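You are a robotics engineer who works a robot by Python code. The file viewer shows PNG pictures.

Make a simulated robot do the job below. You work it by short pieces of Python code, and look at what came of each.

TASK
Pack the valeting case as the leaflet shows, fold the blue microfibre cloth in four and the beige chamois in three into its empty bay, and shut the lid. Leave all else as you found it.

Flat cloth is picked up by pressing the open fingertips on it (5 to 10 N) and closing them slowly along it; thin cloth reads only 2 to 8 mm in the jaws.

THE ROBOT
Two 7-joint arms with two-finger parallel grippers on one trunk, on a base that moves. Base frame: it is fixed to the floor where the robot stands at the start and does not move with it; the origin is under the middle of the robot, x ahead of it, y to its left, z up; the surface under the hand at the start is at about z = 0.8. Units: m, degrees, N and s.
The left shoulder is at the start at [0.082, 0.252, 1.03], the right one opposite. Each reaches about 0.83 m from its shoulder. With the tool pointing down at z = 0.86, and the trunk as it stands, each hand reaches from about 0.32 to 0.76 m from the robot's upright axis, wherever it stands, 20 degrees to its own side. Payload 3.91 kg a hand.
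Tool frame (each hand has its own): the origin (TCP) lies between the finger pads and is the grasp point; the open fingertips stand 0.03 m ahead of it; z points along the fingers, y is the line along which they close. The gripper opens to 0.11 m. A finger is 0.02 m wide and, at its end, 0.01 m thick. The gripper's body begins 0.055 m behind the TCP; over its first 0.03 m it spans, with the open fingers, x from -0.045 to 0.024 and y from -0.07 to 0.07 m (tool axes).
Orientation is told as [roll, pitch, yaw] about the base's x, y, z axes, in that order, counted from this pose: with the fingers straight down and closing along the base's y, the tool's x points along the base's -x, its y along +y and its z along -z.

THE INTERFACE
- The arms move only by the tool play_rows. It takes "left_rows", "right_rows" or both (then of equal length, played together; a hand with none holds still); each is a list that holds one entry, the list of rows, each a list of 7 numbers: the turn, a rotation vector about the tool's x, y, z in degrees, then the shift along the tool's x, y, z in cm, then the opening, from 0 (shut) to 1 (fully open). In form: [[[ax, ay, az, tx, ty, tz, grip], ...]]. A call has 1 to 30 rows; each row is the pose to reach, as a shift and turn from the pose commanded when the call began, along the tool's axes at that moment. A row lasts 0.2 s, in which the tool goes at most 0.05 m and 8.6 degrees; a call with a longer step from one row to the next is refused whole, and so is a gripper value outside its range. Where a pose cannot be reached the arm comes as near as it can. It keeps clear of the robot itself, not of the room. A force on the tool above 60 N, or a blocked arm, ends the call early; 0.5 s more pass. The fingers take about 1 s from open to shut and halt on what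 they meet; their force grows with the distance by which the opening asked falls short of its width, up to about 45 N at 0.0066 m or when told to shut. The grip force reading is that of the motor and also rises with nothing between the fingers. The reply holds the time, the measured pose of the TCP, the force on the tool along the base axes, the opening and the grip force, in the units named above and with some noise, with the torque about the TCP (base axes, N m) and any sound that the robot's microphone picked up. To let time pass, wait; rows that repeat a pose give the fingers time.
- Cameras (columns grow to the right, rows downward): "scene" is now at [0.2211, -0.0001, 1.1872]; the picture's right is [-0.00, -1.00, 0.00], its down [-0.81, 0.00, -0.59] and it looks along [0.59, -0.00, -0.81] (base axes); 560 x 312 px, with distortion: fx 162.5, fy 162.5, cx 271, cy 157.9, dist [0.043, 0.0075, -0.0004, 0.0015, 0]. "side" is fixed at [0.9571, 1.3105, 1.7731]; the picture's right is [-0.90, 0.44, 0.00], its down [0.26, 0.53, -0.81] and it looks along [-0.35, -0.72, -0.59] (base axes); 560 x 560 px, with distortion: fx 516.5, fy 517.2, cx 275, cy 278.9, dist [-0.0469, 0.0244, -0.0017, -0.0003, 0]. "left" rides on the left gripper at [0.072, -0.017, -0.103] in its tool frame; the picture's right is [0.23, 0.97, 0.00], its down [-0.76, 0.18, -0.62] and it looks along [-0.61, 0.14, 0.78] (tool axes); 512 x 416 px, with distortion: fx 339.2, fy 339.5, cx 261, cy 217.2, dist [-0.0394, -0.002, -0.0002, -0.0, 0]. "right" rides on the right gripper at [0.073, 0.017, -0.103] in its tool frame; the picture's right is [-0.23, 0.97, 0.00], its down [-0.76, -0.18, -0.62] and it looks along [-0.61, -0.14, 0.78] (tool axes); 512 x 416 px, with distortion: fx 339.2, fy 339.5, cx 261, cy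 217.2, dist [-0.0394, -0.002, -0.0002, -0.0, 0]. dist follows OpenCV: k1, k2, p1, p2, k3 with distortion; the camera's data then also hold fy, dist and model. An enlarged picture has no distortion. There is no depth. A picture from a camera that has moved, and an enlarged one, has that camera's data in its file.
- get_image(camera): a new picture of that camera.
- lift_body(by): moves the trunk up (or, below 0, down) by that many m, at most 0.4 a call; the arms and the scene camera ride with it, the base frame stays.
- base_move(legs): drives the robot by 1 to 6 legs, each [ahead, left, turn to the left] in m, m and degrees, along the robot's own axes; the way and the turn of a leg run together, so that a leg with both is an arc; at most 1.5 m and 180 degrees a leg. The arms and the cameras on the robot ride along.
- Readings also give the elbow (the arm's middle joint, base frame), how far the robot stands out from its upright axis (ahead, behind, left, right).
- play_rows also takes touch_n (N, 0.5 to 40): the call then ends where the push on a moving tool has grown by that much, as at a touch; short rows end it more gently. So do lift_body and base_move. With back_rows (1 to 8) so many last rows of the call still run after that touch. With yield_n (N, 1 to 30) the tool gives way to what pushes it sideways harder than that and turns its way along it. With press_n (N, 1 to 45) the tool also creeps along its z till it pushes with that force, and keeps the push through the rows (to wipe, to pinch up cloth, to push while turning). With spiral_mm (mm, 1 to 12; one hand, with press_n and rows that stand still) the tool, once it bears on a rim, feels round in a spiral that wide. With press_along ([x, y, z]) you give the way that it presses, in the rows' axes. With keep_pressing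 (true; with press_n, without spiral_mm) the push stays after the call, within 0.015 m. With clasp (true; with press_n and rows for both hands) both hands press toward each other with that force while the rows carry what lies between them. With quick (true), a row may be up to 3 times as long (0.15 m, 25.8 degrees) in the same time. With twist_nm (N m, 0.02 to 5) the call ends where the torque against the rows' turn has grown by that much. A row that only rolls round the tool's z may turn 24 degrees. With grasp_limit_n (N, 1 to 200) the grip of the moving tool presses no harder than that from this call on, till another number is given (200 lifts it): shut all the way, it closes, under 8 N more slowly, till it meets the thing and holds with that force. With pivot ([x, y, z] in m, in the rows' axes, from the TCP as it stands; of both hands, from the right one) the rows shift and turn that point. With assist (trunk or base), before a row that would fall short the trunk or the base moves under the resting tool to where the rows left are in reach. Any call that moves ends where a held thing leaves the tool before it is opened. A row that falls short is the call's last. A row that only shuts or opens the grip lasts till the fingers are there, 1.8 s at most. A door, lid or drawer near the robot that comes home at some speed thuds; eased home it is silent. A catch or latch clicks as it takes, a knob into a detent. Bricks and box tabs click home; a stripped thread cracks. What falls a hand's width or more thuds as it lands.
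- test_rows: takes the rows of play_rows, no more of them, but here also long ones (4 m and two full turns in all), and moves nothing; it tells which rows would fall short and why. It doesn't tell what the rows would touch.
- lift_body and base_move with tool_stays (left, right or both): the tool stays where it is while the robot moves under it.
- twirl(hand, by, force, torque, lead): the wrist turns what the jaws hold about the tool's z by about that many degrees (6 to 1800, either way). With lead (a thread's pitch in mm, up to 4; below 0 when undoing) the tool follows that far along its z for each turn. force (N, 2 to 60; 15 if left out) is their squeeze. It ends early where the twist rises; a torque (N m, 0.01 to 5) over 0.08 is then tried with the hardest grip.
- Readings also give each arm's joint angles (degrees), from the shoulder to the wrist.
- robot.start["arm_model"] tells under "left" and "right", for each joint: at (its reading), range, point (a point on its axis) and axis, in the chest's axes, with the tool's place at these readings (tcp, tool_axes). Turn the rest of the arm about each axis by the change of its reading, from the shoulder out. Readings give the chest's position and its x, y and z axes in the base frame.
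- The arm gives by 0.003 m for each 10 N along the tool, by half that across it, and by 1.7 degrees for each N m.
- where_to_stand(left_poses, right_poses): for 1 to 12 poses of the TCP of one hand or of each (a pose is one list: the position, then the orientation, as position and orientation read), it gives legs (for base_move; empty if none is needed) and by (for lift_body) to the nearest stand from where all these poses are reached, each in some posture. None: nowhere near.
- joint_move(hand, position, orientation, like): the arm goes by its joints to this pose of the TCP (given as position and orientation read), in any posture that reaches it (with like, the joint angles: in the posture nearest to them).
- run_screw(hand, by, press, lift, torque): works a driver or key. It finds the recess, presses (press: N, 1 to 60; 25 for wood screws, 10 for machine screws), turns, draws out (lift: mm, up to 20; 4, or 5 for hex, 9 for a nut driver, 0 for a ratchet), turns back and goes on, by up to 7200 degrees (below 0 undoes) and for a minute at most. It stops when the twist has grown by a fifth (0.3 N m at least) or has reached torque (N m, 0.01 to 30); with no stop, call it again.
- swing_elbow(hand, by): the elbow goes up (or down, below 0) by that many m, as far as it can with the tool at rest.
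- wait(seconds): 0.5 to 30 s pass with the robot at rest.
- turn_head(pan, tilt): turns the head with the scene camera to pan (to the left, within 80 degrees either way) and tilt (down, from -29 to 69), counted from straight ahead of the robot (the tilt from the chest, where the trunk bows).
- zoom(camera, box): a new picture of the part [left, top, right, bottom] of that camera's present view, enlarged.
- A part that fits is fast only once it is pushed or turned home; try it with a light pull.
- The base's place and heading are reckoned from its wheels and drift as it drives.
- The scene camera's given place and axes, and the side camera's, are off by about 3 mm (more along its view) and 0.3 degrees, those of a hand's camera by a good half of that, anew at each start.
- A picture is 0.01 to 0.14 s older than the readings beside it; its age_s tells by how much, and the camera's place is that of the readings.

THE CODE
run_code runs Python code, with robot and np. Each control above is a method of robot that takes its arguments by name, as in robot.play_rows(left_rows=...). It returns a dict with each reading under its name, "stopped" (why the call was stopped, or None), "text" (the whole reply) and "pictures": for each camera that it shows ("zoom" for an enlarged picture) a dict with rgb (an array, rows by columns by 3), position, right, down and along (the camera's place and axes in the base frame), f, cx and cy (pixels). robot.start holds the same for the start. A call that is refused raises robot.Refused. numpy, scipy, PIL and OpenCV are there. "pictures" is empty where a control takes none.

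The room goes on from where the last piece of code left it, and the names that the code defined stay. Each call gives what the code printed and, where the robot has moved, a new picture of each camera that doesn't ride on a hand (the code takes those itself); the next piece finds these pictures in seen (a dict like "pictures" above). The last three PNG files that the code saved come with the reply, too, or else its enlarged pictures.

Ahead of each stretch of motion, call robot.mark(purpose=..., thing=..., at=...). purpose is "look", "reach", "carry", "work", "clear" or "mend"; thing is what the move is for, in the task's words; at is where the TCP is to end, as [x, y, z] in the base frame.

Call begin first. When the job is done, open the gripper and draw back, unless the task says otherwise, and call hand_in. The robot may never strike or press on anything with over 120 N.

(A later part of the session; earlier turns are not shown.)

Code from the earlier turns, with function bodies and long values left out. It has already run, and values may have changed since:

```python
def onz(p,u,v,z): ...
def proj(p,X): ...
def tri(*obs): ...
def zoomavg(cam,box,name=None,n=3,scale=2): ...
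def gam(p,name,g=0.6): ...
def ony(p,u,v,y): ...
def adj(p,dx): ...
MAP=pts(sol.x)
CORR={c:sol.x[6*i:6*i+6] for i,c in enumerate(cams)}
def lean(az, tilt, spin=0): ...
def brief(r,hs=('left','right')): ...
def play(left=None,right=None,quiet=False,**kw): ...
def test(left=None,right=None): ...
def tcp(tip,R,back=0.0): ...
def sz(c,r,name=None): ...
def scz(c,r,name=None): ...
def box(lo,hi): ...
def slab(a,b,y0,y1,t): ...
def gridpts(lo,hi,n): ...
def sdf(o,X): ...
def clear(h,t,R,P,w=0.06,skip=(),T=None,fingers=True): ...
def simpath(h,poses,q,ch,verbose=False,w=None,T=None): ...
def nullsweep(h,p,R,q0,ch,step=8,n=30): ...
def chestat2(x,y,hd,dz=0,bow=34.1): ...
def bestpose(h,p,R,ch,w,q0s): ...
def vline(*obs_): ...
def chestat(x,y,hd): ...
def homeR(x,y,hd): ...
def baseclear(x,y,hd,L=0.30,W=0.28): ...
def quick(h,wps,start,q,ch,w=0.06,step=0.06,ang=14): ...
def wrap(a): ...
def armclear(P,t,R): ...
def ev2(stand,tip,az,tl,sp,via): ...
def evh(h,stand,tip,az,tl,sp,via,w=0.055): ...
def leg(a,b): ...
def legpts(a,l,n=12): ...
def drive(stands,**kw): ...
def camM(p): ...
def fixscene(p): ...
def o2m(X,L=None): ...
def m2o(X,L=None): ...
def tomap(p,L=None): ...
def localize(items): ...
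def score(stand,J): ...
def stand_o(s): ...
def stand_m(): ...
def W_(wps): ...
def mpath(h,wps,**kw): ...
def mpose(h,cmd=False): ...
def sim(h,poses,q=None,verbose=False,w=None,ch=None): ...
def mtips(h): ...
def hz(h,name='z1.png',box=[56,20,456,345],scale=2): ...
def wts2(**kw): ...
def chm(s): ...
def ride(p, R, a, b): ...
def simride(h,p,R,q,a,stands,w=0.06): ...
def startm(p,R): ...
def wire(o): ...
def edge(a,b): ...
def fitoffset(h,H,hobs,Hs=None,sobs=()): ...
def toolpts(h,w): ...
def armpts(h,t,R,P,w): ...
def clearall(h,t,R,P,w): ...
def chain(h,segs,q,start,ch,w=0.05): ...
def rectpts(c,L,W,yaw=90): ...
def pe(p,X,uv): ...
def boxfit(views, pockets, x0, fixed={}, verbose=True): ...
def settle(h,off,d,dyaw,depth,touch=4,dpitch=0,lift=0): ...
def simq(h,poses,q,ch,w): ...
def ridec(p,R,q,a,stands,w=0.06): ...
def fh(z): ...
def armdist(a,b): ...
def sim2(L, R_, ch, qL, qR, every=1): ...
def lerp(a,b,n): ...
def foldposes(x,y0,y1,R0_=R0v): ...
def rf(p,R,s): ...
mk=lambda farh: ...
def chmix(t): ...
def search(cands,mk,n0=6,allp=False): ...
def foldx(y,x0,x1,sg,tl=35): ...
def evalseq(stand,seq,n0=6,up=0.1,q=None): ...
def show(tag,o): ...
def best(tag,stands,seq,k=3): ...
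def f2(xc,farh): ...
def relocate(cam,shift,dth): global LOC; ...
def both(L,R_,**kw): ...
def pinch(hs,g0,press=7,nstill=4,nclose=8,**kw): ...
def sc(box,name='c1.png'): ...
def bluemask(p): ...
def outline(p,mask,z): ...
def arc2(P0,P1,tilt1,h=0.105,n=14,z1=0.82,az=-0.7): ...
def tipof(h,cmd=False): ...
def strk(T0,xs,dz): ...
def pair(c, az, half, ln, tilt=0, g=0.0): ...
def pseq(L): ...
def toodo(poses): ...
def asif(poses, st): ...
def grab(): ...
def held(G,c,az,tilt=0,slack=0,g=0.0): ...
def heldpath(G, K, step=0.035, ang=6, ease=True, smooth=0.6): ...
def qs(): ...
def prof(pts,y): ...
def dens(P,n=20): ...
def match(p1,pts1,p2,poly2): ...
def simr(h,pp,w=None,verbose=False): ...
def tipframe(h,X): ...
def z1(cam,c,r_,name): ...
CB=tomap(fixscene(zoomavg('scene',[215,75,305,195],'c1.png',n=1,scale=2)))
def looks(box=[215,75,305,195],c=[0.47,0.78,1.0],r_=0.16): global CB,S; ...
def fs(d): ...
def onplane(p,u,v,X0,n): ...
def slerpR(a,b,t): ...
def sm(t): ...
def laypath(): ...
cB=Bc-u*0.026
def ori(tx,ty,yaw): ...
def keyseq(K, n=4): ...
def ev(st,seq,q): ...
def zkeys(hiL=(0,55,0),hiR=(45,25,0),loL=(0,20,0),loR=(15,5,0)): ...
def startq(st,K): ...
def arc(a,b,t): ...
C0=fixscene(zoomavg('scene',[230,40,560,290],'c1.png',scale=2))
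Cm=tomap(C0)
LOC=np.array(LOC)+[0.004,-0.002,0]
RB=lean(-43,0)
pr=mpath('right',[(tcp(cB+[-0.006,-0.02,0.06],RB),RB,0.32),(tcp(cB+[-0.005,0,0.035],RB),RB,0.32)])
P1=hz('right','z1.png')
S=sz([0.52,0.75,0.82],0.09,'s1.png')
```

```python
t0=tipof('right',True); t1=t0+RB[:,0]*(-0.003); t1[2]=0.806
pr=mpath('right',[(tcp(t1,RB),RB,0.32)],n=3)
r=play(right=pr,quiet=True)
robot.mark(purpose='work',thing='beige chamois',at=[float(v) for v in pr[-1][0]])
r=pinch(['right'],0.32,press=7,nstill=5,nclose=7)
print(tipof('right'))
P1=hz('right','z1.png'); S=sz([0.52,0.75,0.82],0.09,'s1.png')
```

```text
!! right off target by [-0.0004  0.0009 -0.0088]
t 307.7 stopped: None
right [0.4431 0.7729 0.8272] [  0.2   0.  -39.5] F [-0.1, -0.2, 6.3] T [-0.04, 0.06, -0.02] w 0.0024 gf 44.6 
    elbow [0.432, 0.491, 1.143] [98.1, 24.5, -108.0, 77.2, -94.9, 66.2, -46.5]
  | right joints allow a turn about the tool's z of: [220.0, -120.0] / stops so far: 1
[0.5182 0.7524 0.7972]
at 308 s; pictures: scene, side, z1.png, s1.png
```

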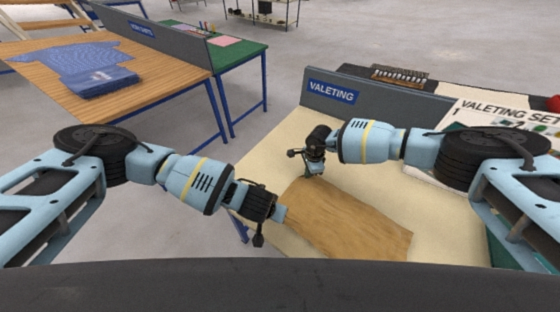

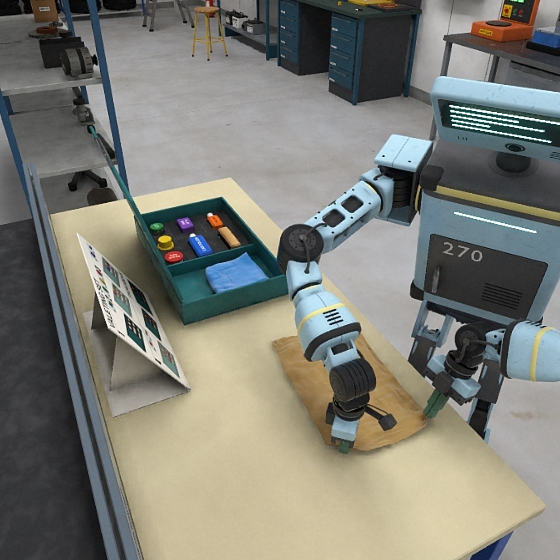

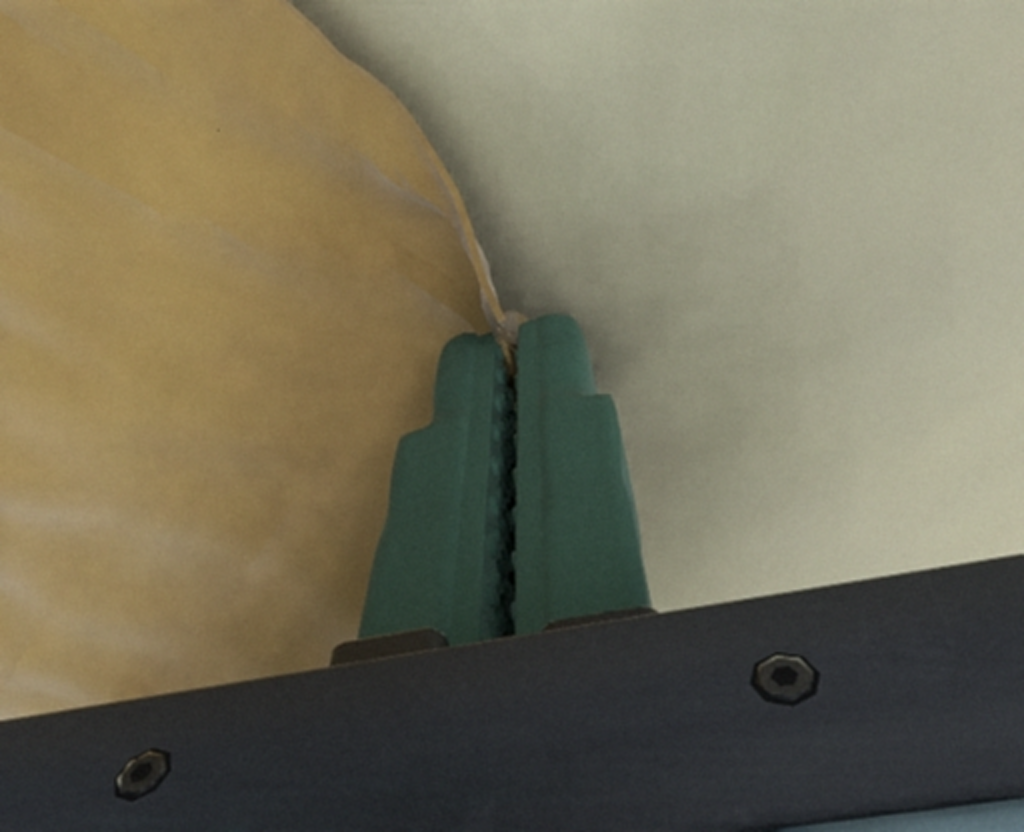

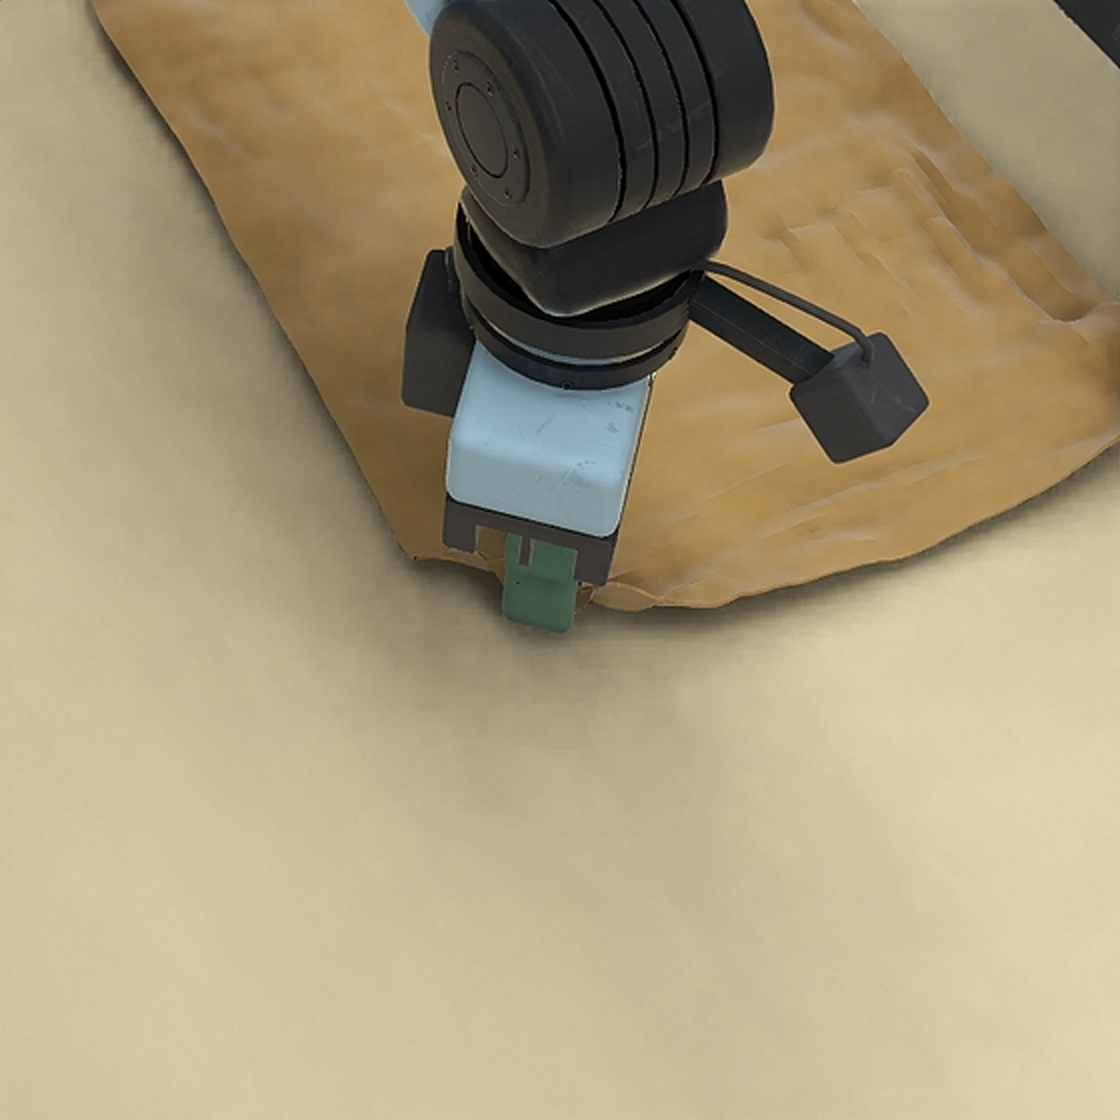

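```python
SB=(0.02,-0.15,35.0); cur=stand_m(); print(cur)
hiL=ori(0,50,0); hiR=ori(40,25,0)
tL,RLc=ride([0.42,0.02,1.285],hiL,SB,cur); tR,RRc=ride([0.635,0.02,1.275],hiR,SB,cur); print(tL,tR)
a,b=tipof('left',True),tipof('right',True); Ra,Rb=mpose('left',True)[1],mpose('right',True)[1]
n=17; v=np.ones(n); v[0]=0.4; v[1]=0.7; v[-1]=0.4; v[-2]=0.75; T=np.cumsum(v)/v.sum()
L=[];R_=[]
for t in T:
    e=min(1,t*5)   # the right tip first catches up with the left one
    pl=a+(tL-a)*t; pr_=b+(tR-b)*t; pr_[2]+=(1-t)*e*0.018; pr_[1]+=(1-t)*e*0.005
    RL=slerpR(Ra,RLc,t); RR=slerpR(Rb,RRc,t)
    L.append((tcp(pl,RL),RL,0.0)); R_.append((tcp(pr_,RR),RR,0.0))
    print(round(np.linalg.norm(pl-pr_),3),end=' ')
o=ev(cur,{'left':L,'right':R_},qs()); print(o)
L,R_=toodo(L),toodo(R_); test(left=L,right=R_)
```

```text
(np.float64(-0.00532469849025476), np.float64(0.5659119518415365), np.float64(35.09621349138839))
[0.3944 0.7366 1.285 ] [0.6094 0.7369 1.275 ]
0.213 0.213 0.212 0.212 0.212 0.212 0.213 0.213 0.213 0.213 0.214 0.214 0.214 0.215 0.215 0.215 0.215 {'err': 0.0002, 'mg': (17, 'left', 4, 5), 'aa': (0.075, 'finger', 'cam', 16), 'cl': (0.095, 'housing', 'table', 'right', 0), 'j2': 999, 'q': (array([138.3977,  14.7499, -77.6251, 111.3605,  77.9538, -76.9102,  69.6714]), array([136.7957,  48.2399, -89.5323,  97.9502, -93.3929,  69.6387, -81.8455]))}
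17 rows: every row is in reach
at 308 s; pictures: scene, side
```

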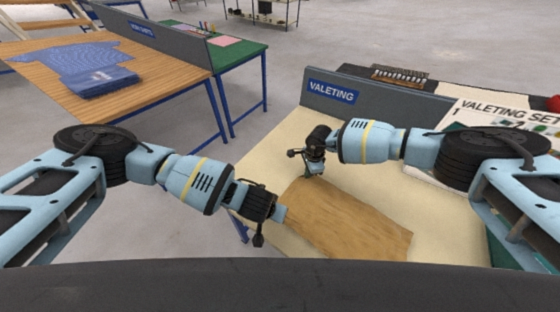

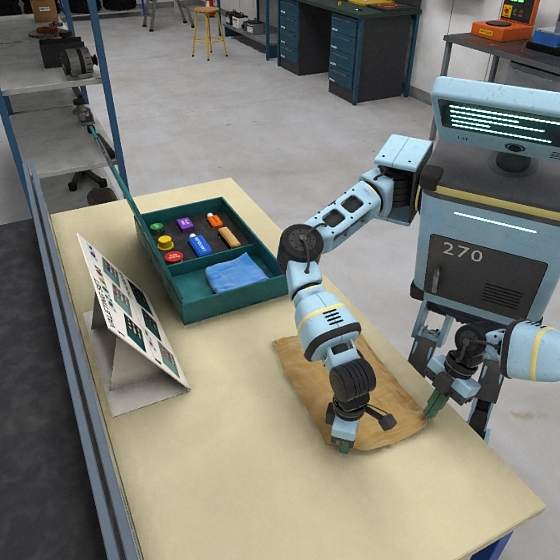

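```python
robot.mark(purpose='carry',thing='beige chamois',at=[float(v) for v in R_[-1][0]])
r=play(left=L,right=R_)
print(tipof('left'),tipof('right'))
looks(box=[170,0,420,290],c=[0.5,0.74,1.08],r_=0.28)
```

```text
t 311.6 stopped: None
left [0.2975 0.7491 1.3051] [ -0.3 -50.2   3.7] F [1.3, 0.7, -1.0] T [-0.09, -0.1, -0.05] w 0.0018 gf 34.5 
    elbow [-0.0079, 1.0, 1.377] [137.3, 14.7, -78.0, 111.5, 77.3, -76.2, 69.9]
right [0.5247 0.7449 1.292 ] [ 42.6 -18.7 -13. ] F [-0.9, 0.5, -0.5] T [-0.08, 0.07, -0.04] w 0.0024 gf 44.9 
    elbow [0.433, 0.3408, 1.3189] [134.5, 48.7, -88.7, 98.3, -94.2, 69.6, -82.0]
  | left joints allow a turn about the tool's z of: [240.0, -120.0] / right joints allow a turn about the tool's z of: [250.0, -90.0] / stops so far: 1
[0.3944 0.7374 1.2859] [0.6104 0.7369 1.2711]
at 312 s; pictures: scene, side, c1.png, s1.png
```

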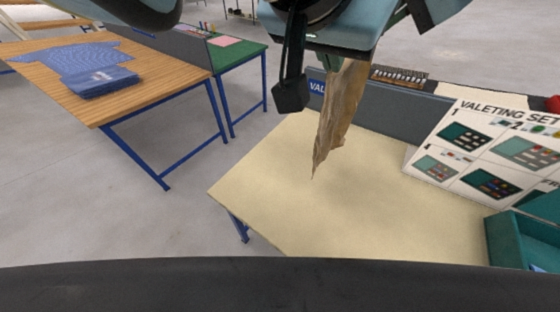

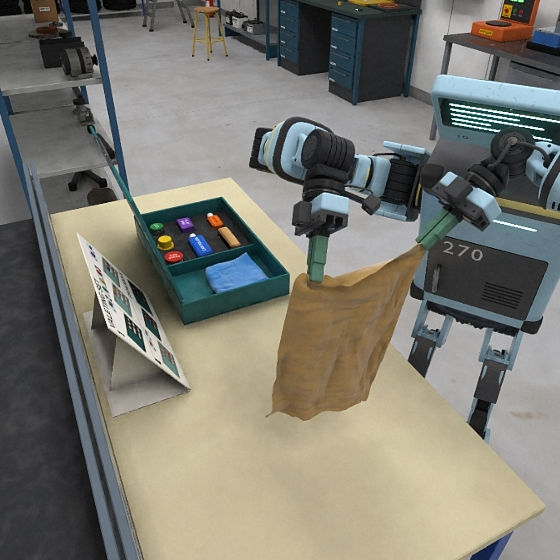

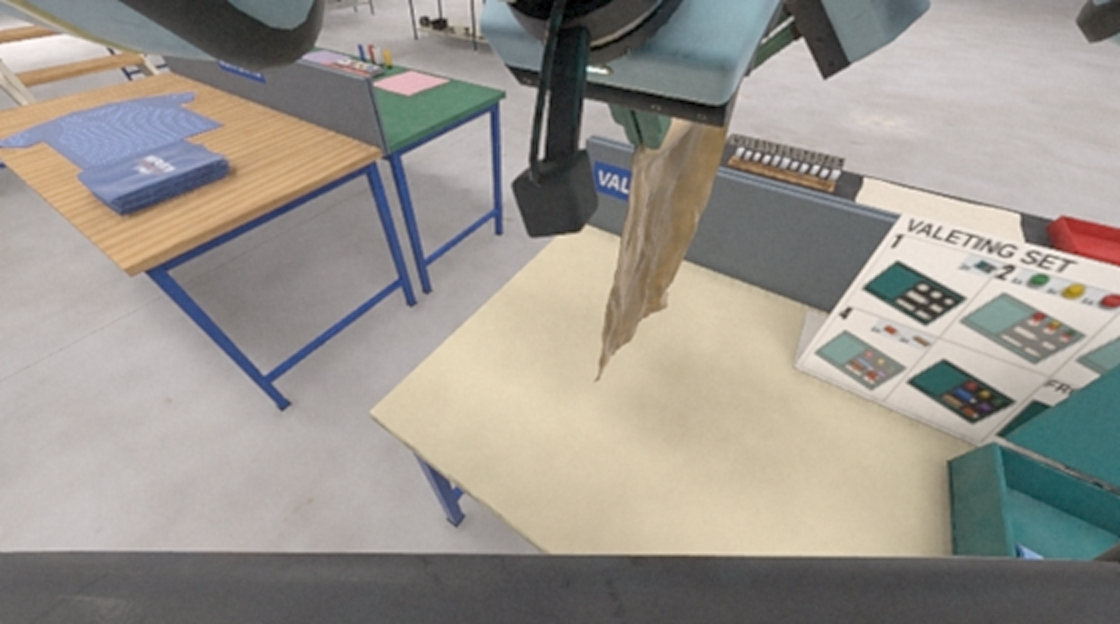

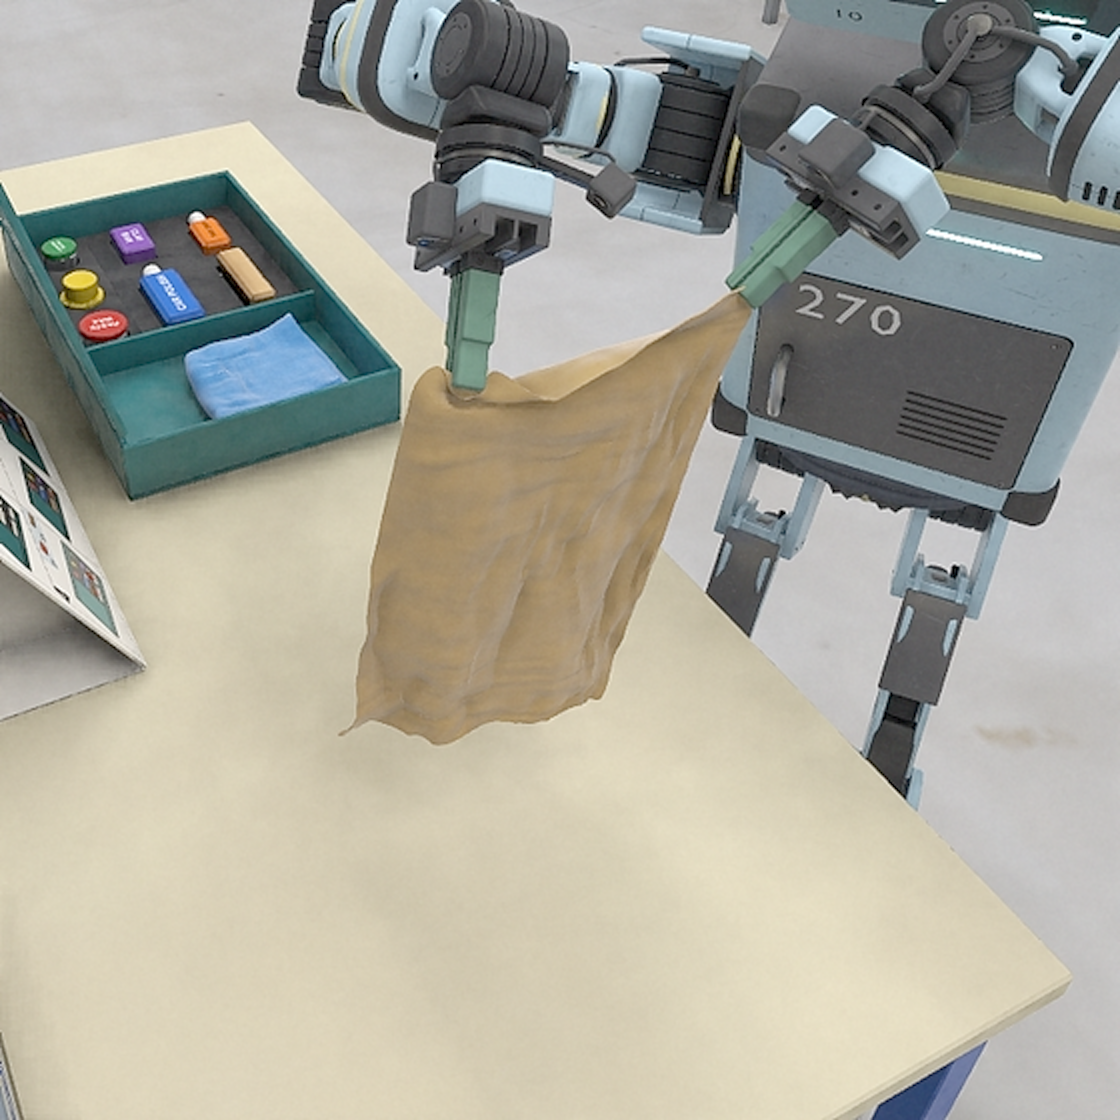

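```python
print('D',tri((CB,597,380),(S,602,697)))
print('C',tri((CB,666,307),(S,340,735)))
for uv in((602,697),(530,722),(440,743),(370,720),(340,735),(357,680),(412,385),(440,367),(490,372),(515,378),(555,400),(640,338),(737,292),(470,392),(620,640),(690,450),(380,520)):
    print(uv,ony(S,*uv,0.737))
print(proj(S,tipof('left')),proj(S,tipof('right')))
P1=hz('right','z1.png',box=[0,0,512,416]); P2=hz('left','z2.png',box=[0,0,512,416])
```

```text
D (array([0.454 , 0.7314, 0.8984]), [0.0013, 0.0013])
C (array([0.6703, 0.692 , 0.912 ]), [0.0112, 0.0112])
(602, 697) [0.4605 0.737  0.9087]
(530, 722) [0.5309 0.737  0.9146]
(440, 743) [0.6144 0.737  0.9342]
(370, 720) [0.6752 0.737  0.9937]
(340, 735) [0.6996 0.737  0.99  ]
(357, 680) [0.6855 0.737  1.0425]
(412, 385) [0.6471 0.737  1.29  ]
(440, 367) [0.6279 0.737  1.2975]
(490, 372) [0.5916 0.737  1.2822]
(515, 378) [0.5724 0.737  1.2715]
(555, 400) [0.5395 0.737  1.243 ]
(640, 338) [0.476  0.737  1.2735]
(737, 292) [0.3985 0.737  1.288 ]
(470, 392) [0.6054 0.737  1.2711]
(620, 640) [0.4512 0.737  0.9725]
(690, 450) [0.4144 0.737  1.1559]
(380, 520) [0.6682 0.737  1.1879]
[[741.7275 293.5764]] [[462.9327 394.0817]]
at 315 s; pictures: z1.png, z2.png
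```

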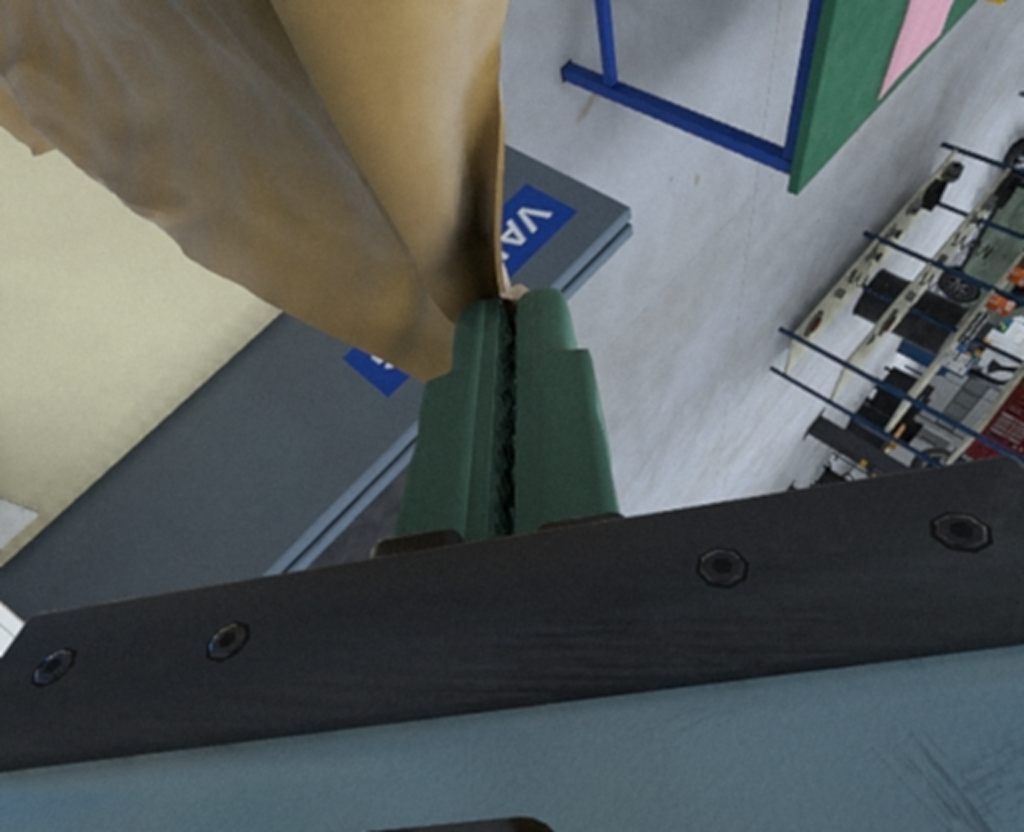

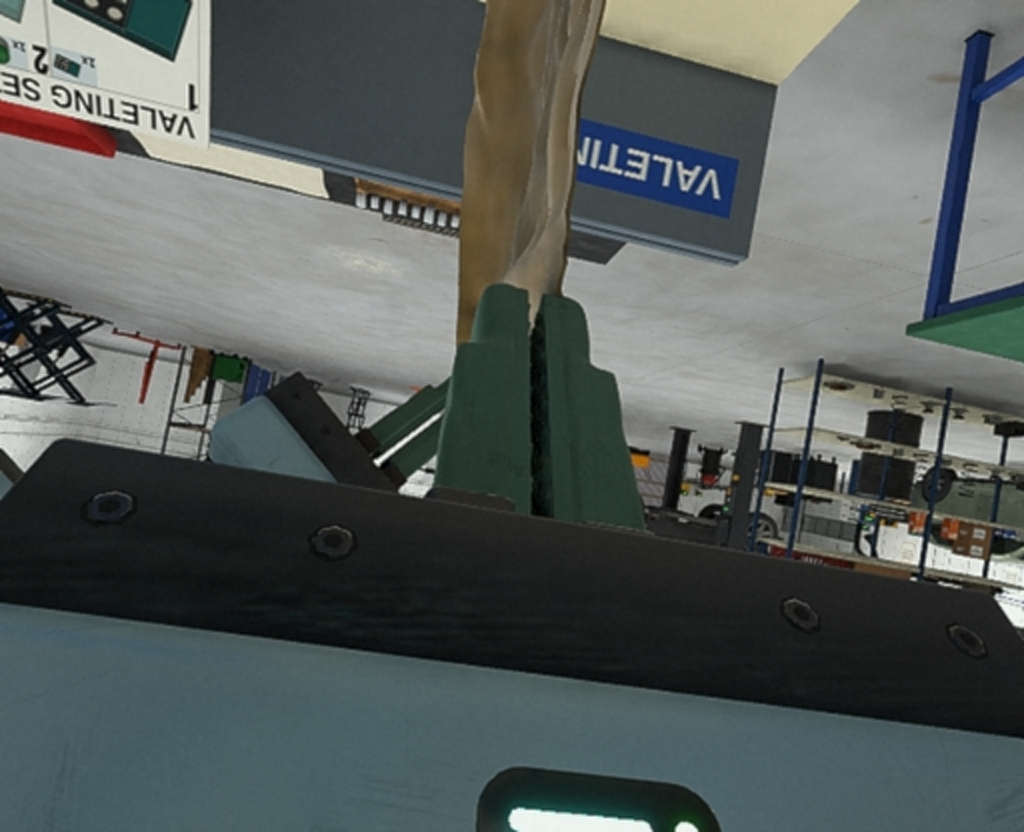

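```python
for uv in((35,155),(48,150),(0,125)):
    print(uv,tri((P1,*uv),(S,340,735)),tri((P1,*uv),(S,440,743)),tri((P1,*uv),(S,357,680)))
print(tri((P1,425,382),(S,425,372)))
CB=sc([280,50,380,190],'c1.png'); gam(CB,'c1.png',0.7)
S=sz([0.58,0.72,0.95],0.15,'s1.png')
```

```text
(35, 155) (array([0.6775, 0.684 , 0.9205]), [0.002, 0.002]) (array([0.6389, 0.7123, 0.9506]), [0.0377, 0.0377]) (array([0.6579, 0.6827, 0.9715]), [0.0018, 0.0018])
(48, 150) (array([0.6783, 0.6895, 0.9259]), [0.0002, 0.0002]) (array([0.64  , 0.717 , 0.9544]), [0.0359, 0.0359]) (array([0.6587, 0.6876, 0.976 ]), [0.0034, 0.0034])
(0, 125) (array([0.6687, 0.6781, 0.9047]), [0.0044, 0.0044]) (array([0.6305, 0.7066, 0.9339]), [0.0325, 0.0325]) (array([0.6498, 0.6776, 0.9586]), [0.0075, 0.0075])
(array([0.6155, 0.709 , 1.2651]), [0.0081, 0.0081])
at 315 s; pictures: c1.png, s1.png
```

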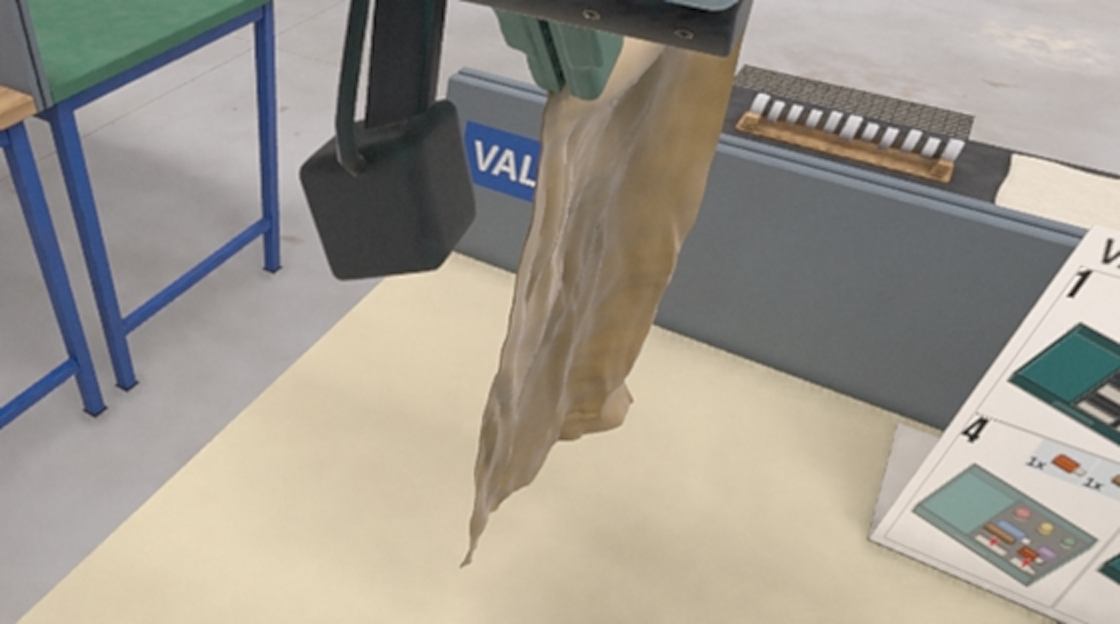

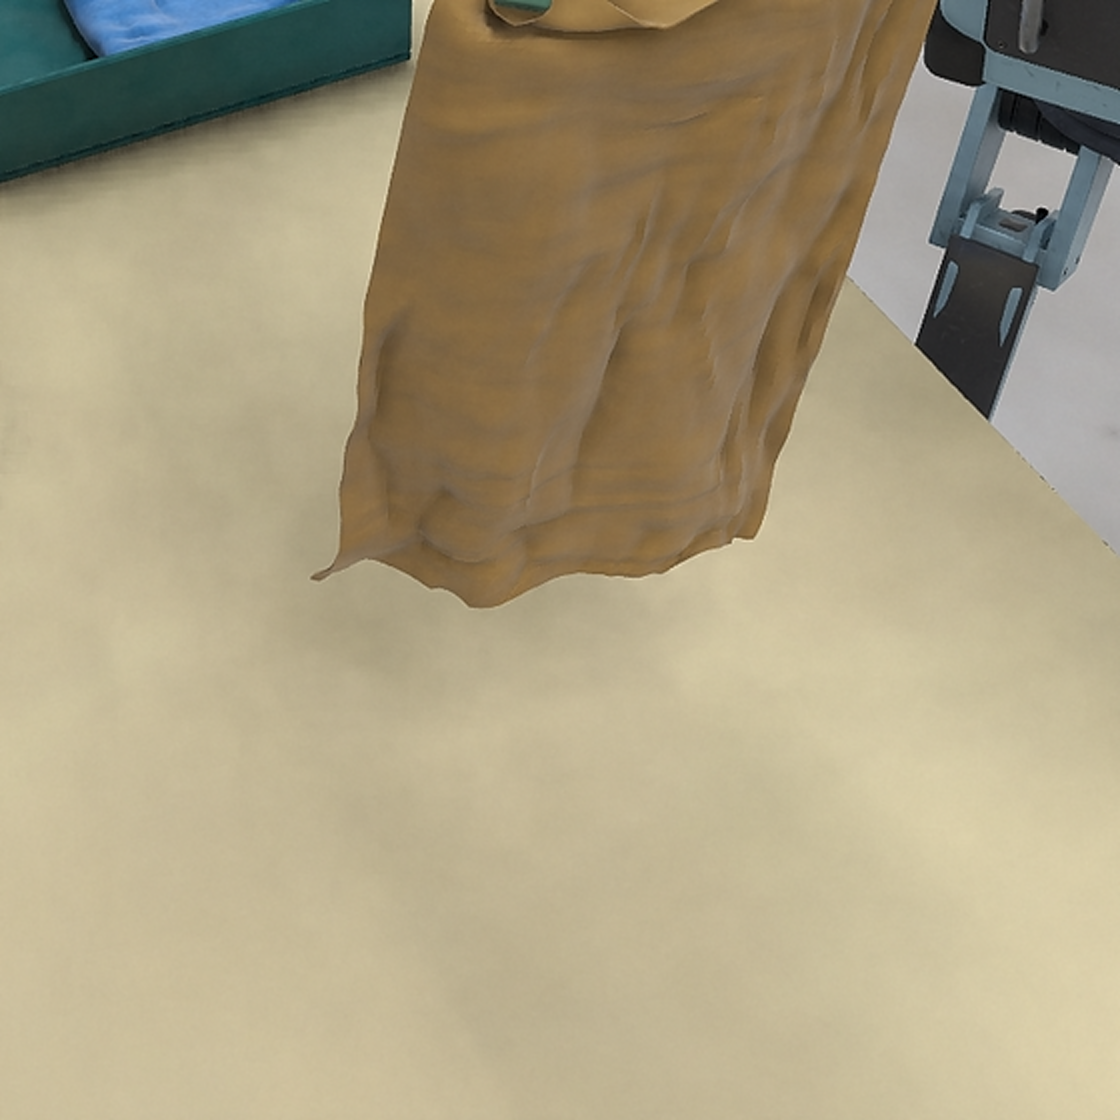

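```python
def zk(oRs,oLs=((0,50,0),(0,45,0),(0,35,0),(0,25,0),(0,15,0)),xl=0.425,xr=0.638):
    K=[]
    for i,(y,z) in enumerate(((0.02,1.285),(0.02,1.215),(0.165,1.085),(0.015,0.955),(0.155,0.84))):
        K.append(([xl,y,z],oLs[i],[xr,y+(0.01 if i<4 else -0.026),z-(0.03 if i<4 else 0.01)],oRs[i]))
    return K
for oRs in([(60,0,-43)]*3+[(50,0,-43),(10,0,-43)],[(70,10,-43)]*3+[(55,10,-43),(10,5,-43)],[(55,15,-43)]*3+[(45,10,-43),(10,5,-43)],[(40,25,0)]*3+[(40,15,0),(10,5,-35)]):
    K=zk(oRs); K0=[([0.42,0.02,1.285],(0,50,0),[0.635,0.02,1.275],(40,25,0))]+K
    o=ev(SB,keyseq(K0),qs()); print(oRs[0],o['err'],o['mg'],o['aa'],o['cl'],np.round(o['q'][0]).astype(int).tolist(),np.round(o['q'][1]).astype(int).tolist())
    sq=keyseq(K0); test(left=asif(sq['left'],SB),right=asif(sq['right'],SB))
```

```text
(60, 0, -43) 0.0002 (28, 'left', 4, 9) (0.092, 'finger', 'cam', 0) (0.014, 'housing', 'lid', 'right', 19) [102, 17, -108, 92, 71, -60, 47] [98, 7, -103, 34, -79, 64, -77]
20 rows: every row is in reach
(70, 10, -43) 0.0001 (28, 'left', 4, 9) (0.087, 'finger', 'cam', 0) (0.017, 'finger', 'wall_l', 'left', 19) [102, 17, -108, 92, 71, -60, 47] [99, 10, -107, 43, -84, 60, -68]
20 rows: every row is in reach
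(55, 15, -43) 0.0002 (28, 'left', 4, 9) (0.082, 'finger', 'cam', 0) (0.017, 'finger', 'wall_l', 'left', 19) [102, 17, -108, 92, 71, -60, 47] [99, 10, -105, 43, -86, 60, -68]
20 rows: every row is in reach
(40, 25, 0) 0.0001 (28, 'left', 4, 9) (0.064, 'finger', 'cam', 8) (0.017, 'finger', 'wall_l', 'left', 19) [102, 17, -108, 92, 71, -60, 47] [97, 11, -101, 43, -89, 62, -76]
20 rows: every row is in reach
at 315 s; pictures: scene, side
```

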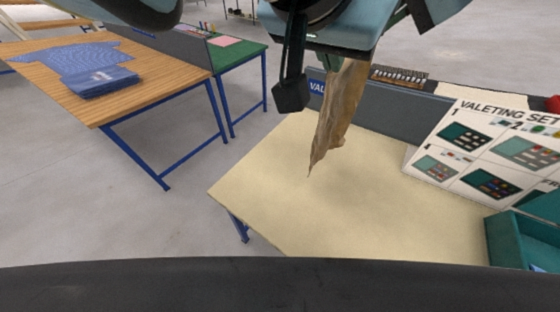

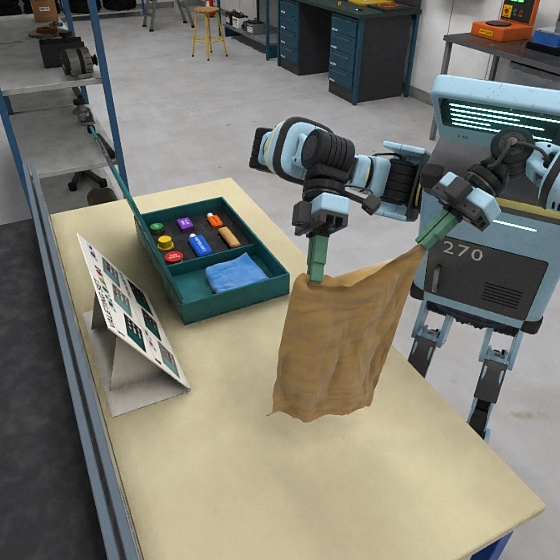

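```python
def tocur(tip,o,g=0.0):
    p,R=ride(tcp(tip,ori(*o)),ori(*o),SB,stand_m()); return (p,R,g)
pr=mpath('right',[tocur([0.632,0.03,1.253],(65,10,-43))])
robot.mark(purpose='carry',thing='beige chamois',at=[float(v) for v in pr[-1][0]])
r=play(right=pr); print(tipof('left'),tipof('right'))
looks(box=[270,20,390,200],c=[0.5,0.74,1.08],r_=0.28)
P1=hz('right','z1.png',box=[0,0,512,416])
```

```text
t 317.3 stopped: None
right [0.5292 0.7463 1.2613] [ 59.6  34.4 -25.5] F [-0.2, 0.8, -0.4] T [-0.06, -0.07, 0.03] w 0.0025 gf 45.0 
    elbow [0.4381, 0.288, 1.2499] [119.9, 60.3, -82.0, 101.9, -79.5, 41.0, -52.6]
  | right joints allow a turn about the tool's z of: [270.0, -120.0] / stops so far: 1
[0.3942 0.7371 1.2855] [0.6075 0.7473 1.2488]
at 319 s; pictures: scene, side, c1.png, s1.png, z1.png
```

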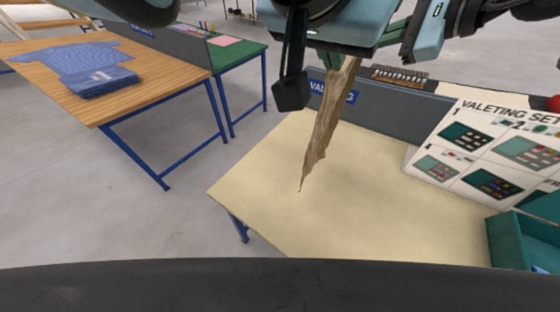

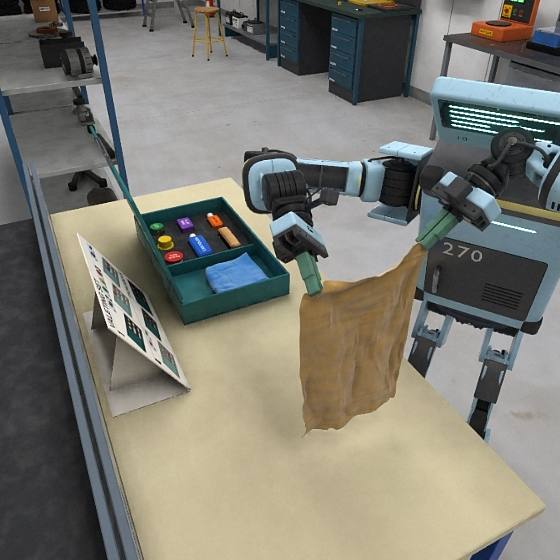

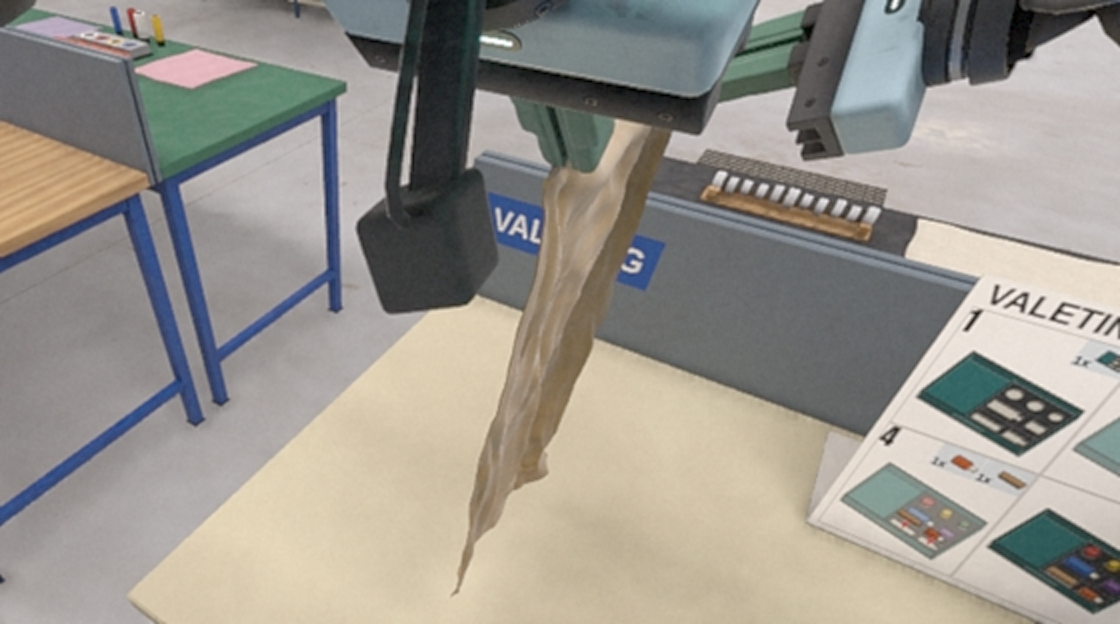

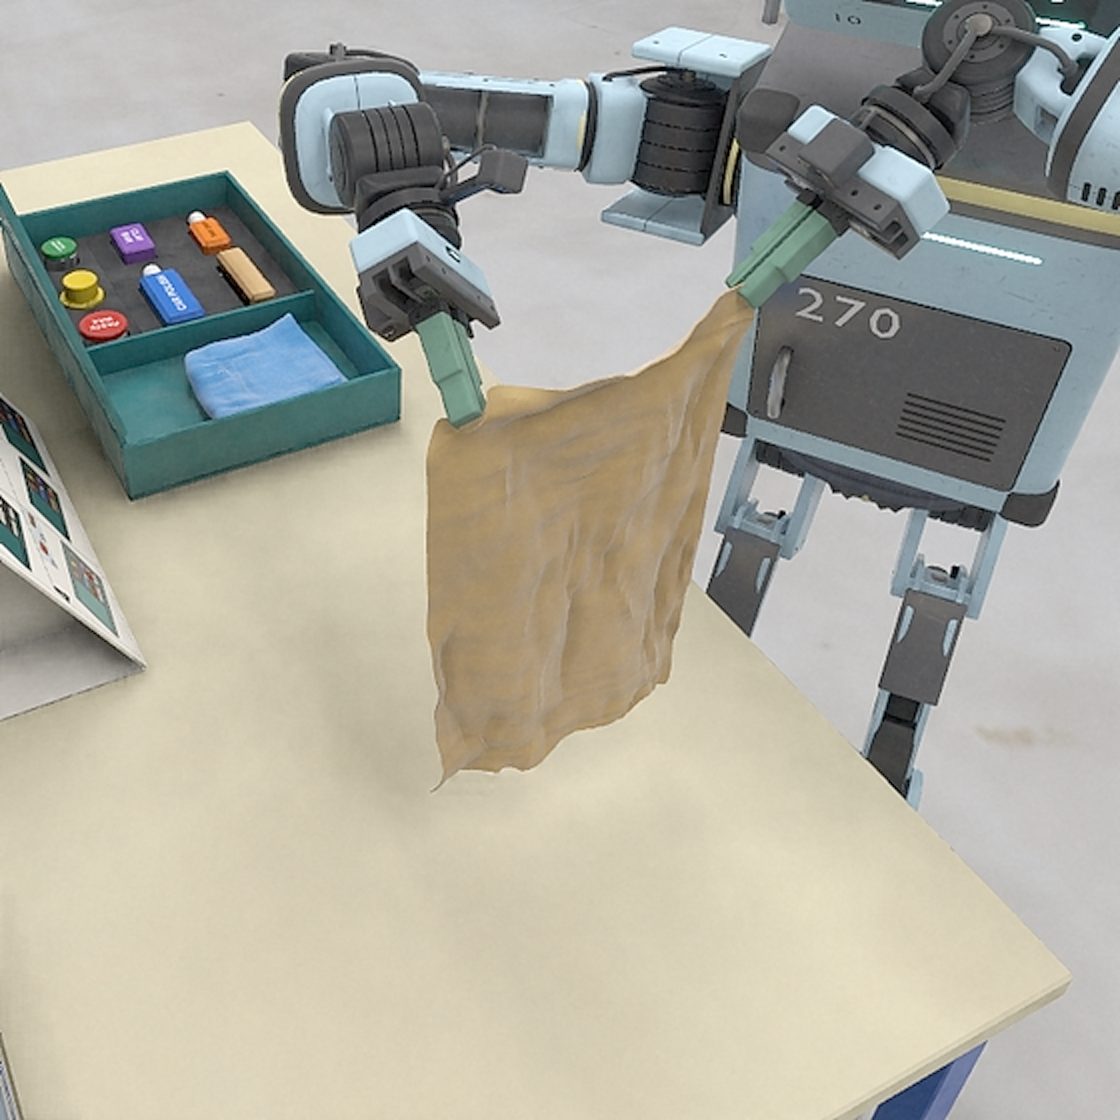

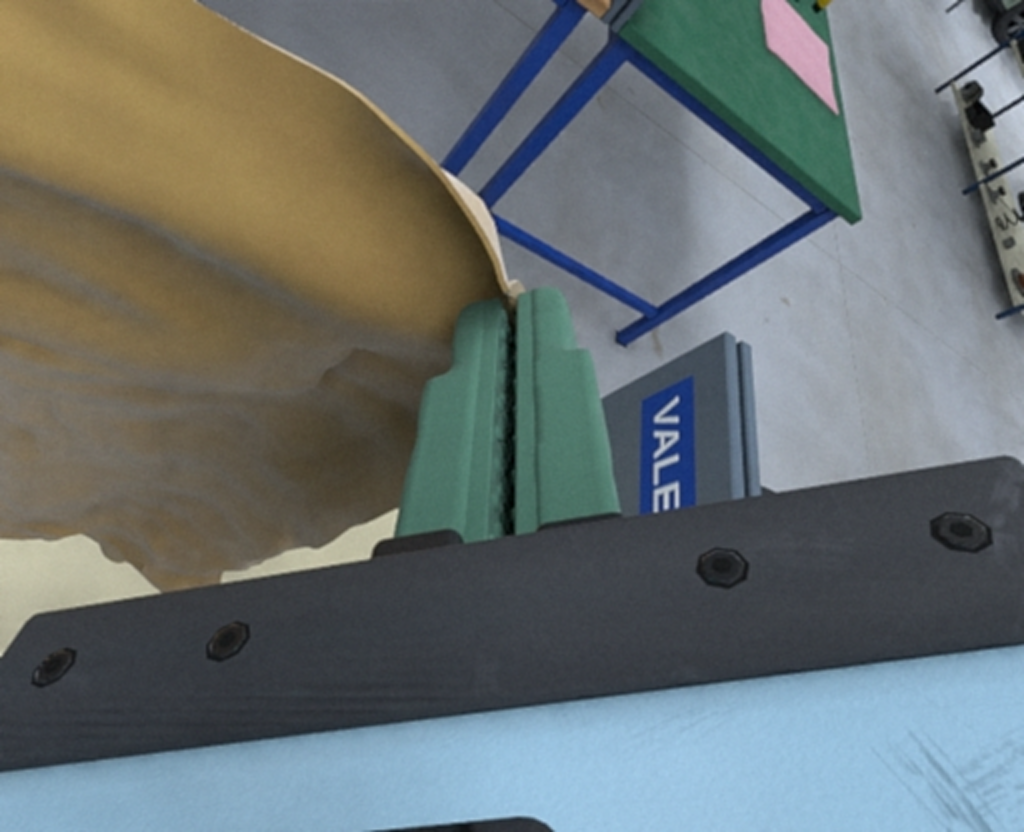

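```python
print('D',tri((CB,455,595),(S,668,682)))
for uv in((548,470),(546,455),(535,480),(515,490)): print('C',uv,tri((CB,*uv),(S,432,792)))
import time
for k in range(5):
    p=adj(z1('side',[0.5,0.74,0.95],0.2,'s2.png'),CORR['side']); im=p['rgb'].astype(int)
    m=(im[...,0]-im[...,2]>35)&(im[...,0]-im[...,1]>18)&(im[...,0]<190); ys,xs=np.nonzero(m[400:]); print(xs.mean().round(1),ys.mean().round(1),len(xs))
```

```text
D (array([0.3875, 0.7348, 0.8876]), [0.0008, 0.0008])
C (548, 470) (array([0.6126, 0.7292, 0.8602]), [0.0025, 0.0025])
C (546, 455) (array([0.6185, 0.7386, 0.8754]), [0.0022, 0.0022])
C (535, 480) (array([0.6054, 0.7307, 0.8497]), [0.0107, 0.0107])
C (515, 490) (array([0.596 , 0.7363, 0.8396]), [0.0232, 0.0232])
457.2 109.0 71045
457.2 109.0 70934
457.3 108.9 70999
457.3 109.0 71071
457.2 109.0 71057
at 319 s; pictures: s2.png
```

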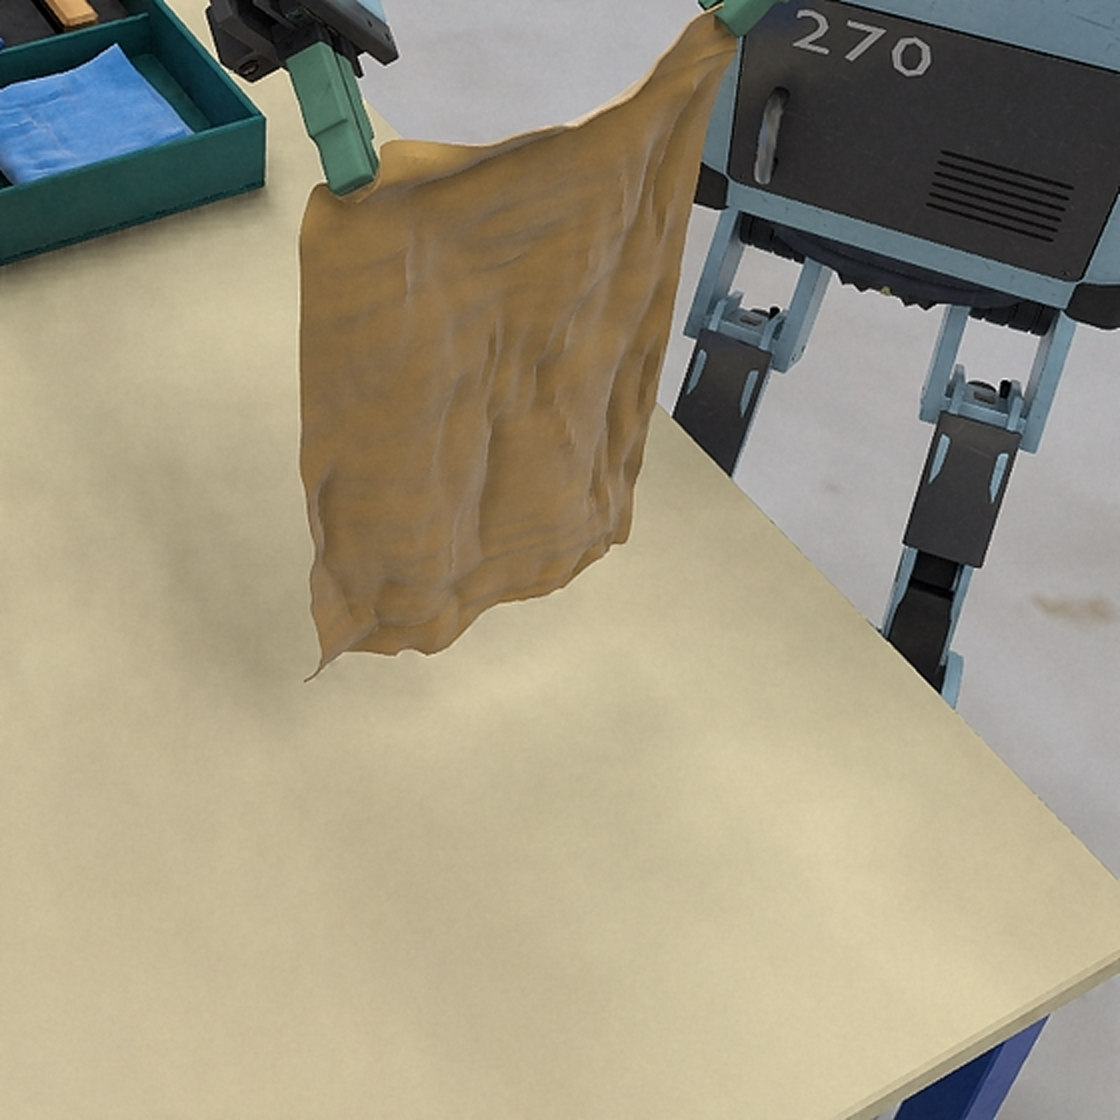

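```python
SB2=(0.022,-0.15,35.0)
robot.mark(purpose='carry',thing='beige chamois',at=[float(v) for v in m2o([0.63,0.01,1.265])])
r=drive([stand_o(SB2)]); brief(r); print(stand_m(),tipof('left'),tipof('right'))
C0=fixscene(zoomavg('scene',[230,90,530,290],'c1.png',scale=2)); gam(C0,'c1.png',0.7)
S=sz([0.54,0.05,1.03],0.33,'s1.png'); gam(S,'s1.png',0.7)
```

```text
[[-0.389, -0.602, -0.096]] -> [-0.0063, -0.1647, 38.7] None t 324.3
t 324.3 stopped: None
left [0.3615 0.027  1.3044] [ -0.2 -50.1   3.6] F [0.3, 0.7, -0.9] T [-0.11, -0.05, -0.05] w 0.0018 gf 34.2 
    elbow [0.057, 0.2791, 1.375] [137.9, 14.6, -77.7, 111.4, 77.6, -76.6, 69.9]
right [0.5937 0.0239 1.2618] [ 59.6  34.2 -25.6] F [0.2, 0.5, -0.6] T [-0.03, -0.03, 0.08] w 0.0025 gf 44.9 
    elbow [0.5009, -0.4331, 1.25] [120.0, 60.3, -82.0, 101.9, -79.5, 41.1, -52.7]
  | stops so far: 1
(np.float64(0.012288084471401194), np.float64(-0.156013896065536), np.float64(35.19621349138839)) [0.4141 0.0128 1.2852] [0.6278 0.0223 1.2492]
at 326 s; pictures: scene, side, c1.png, s1.png
```

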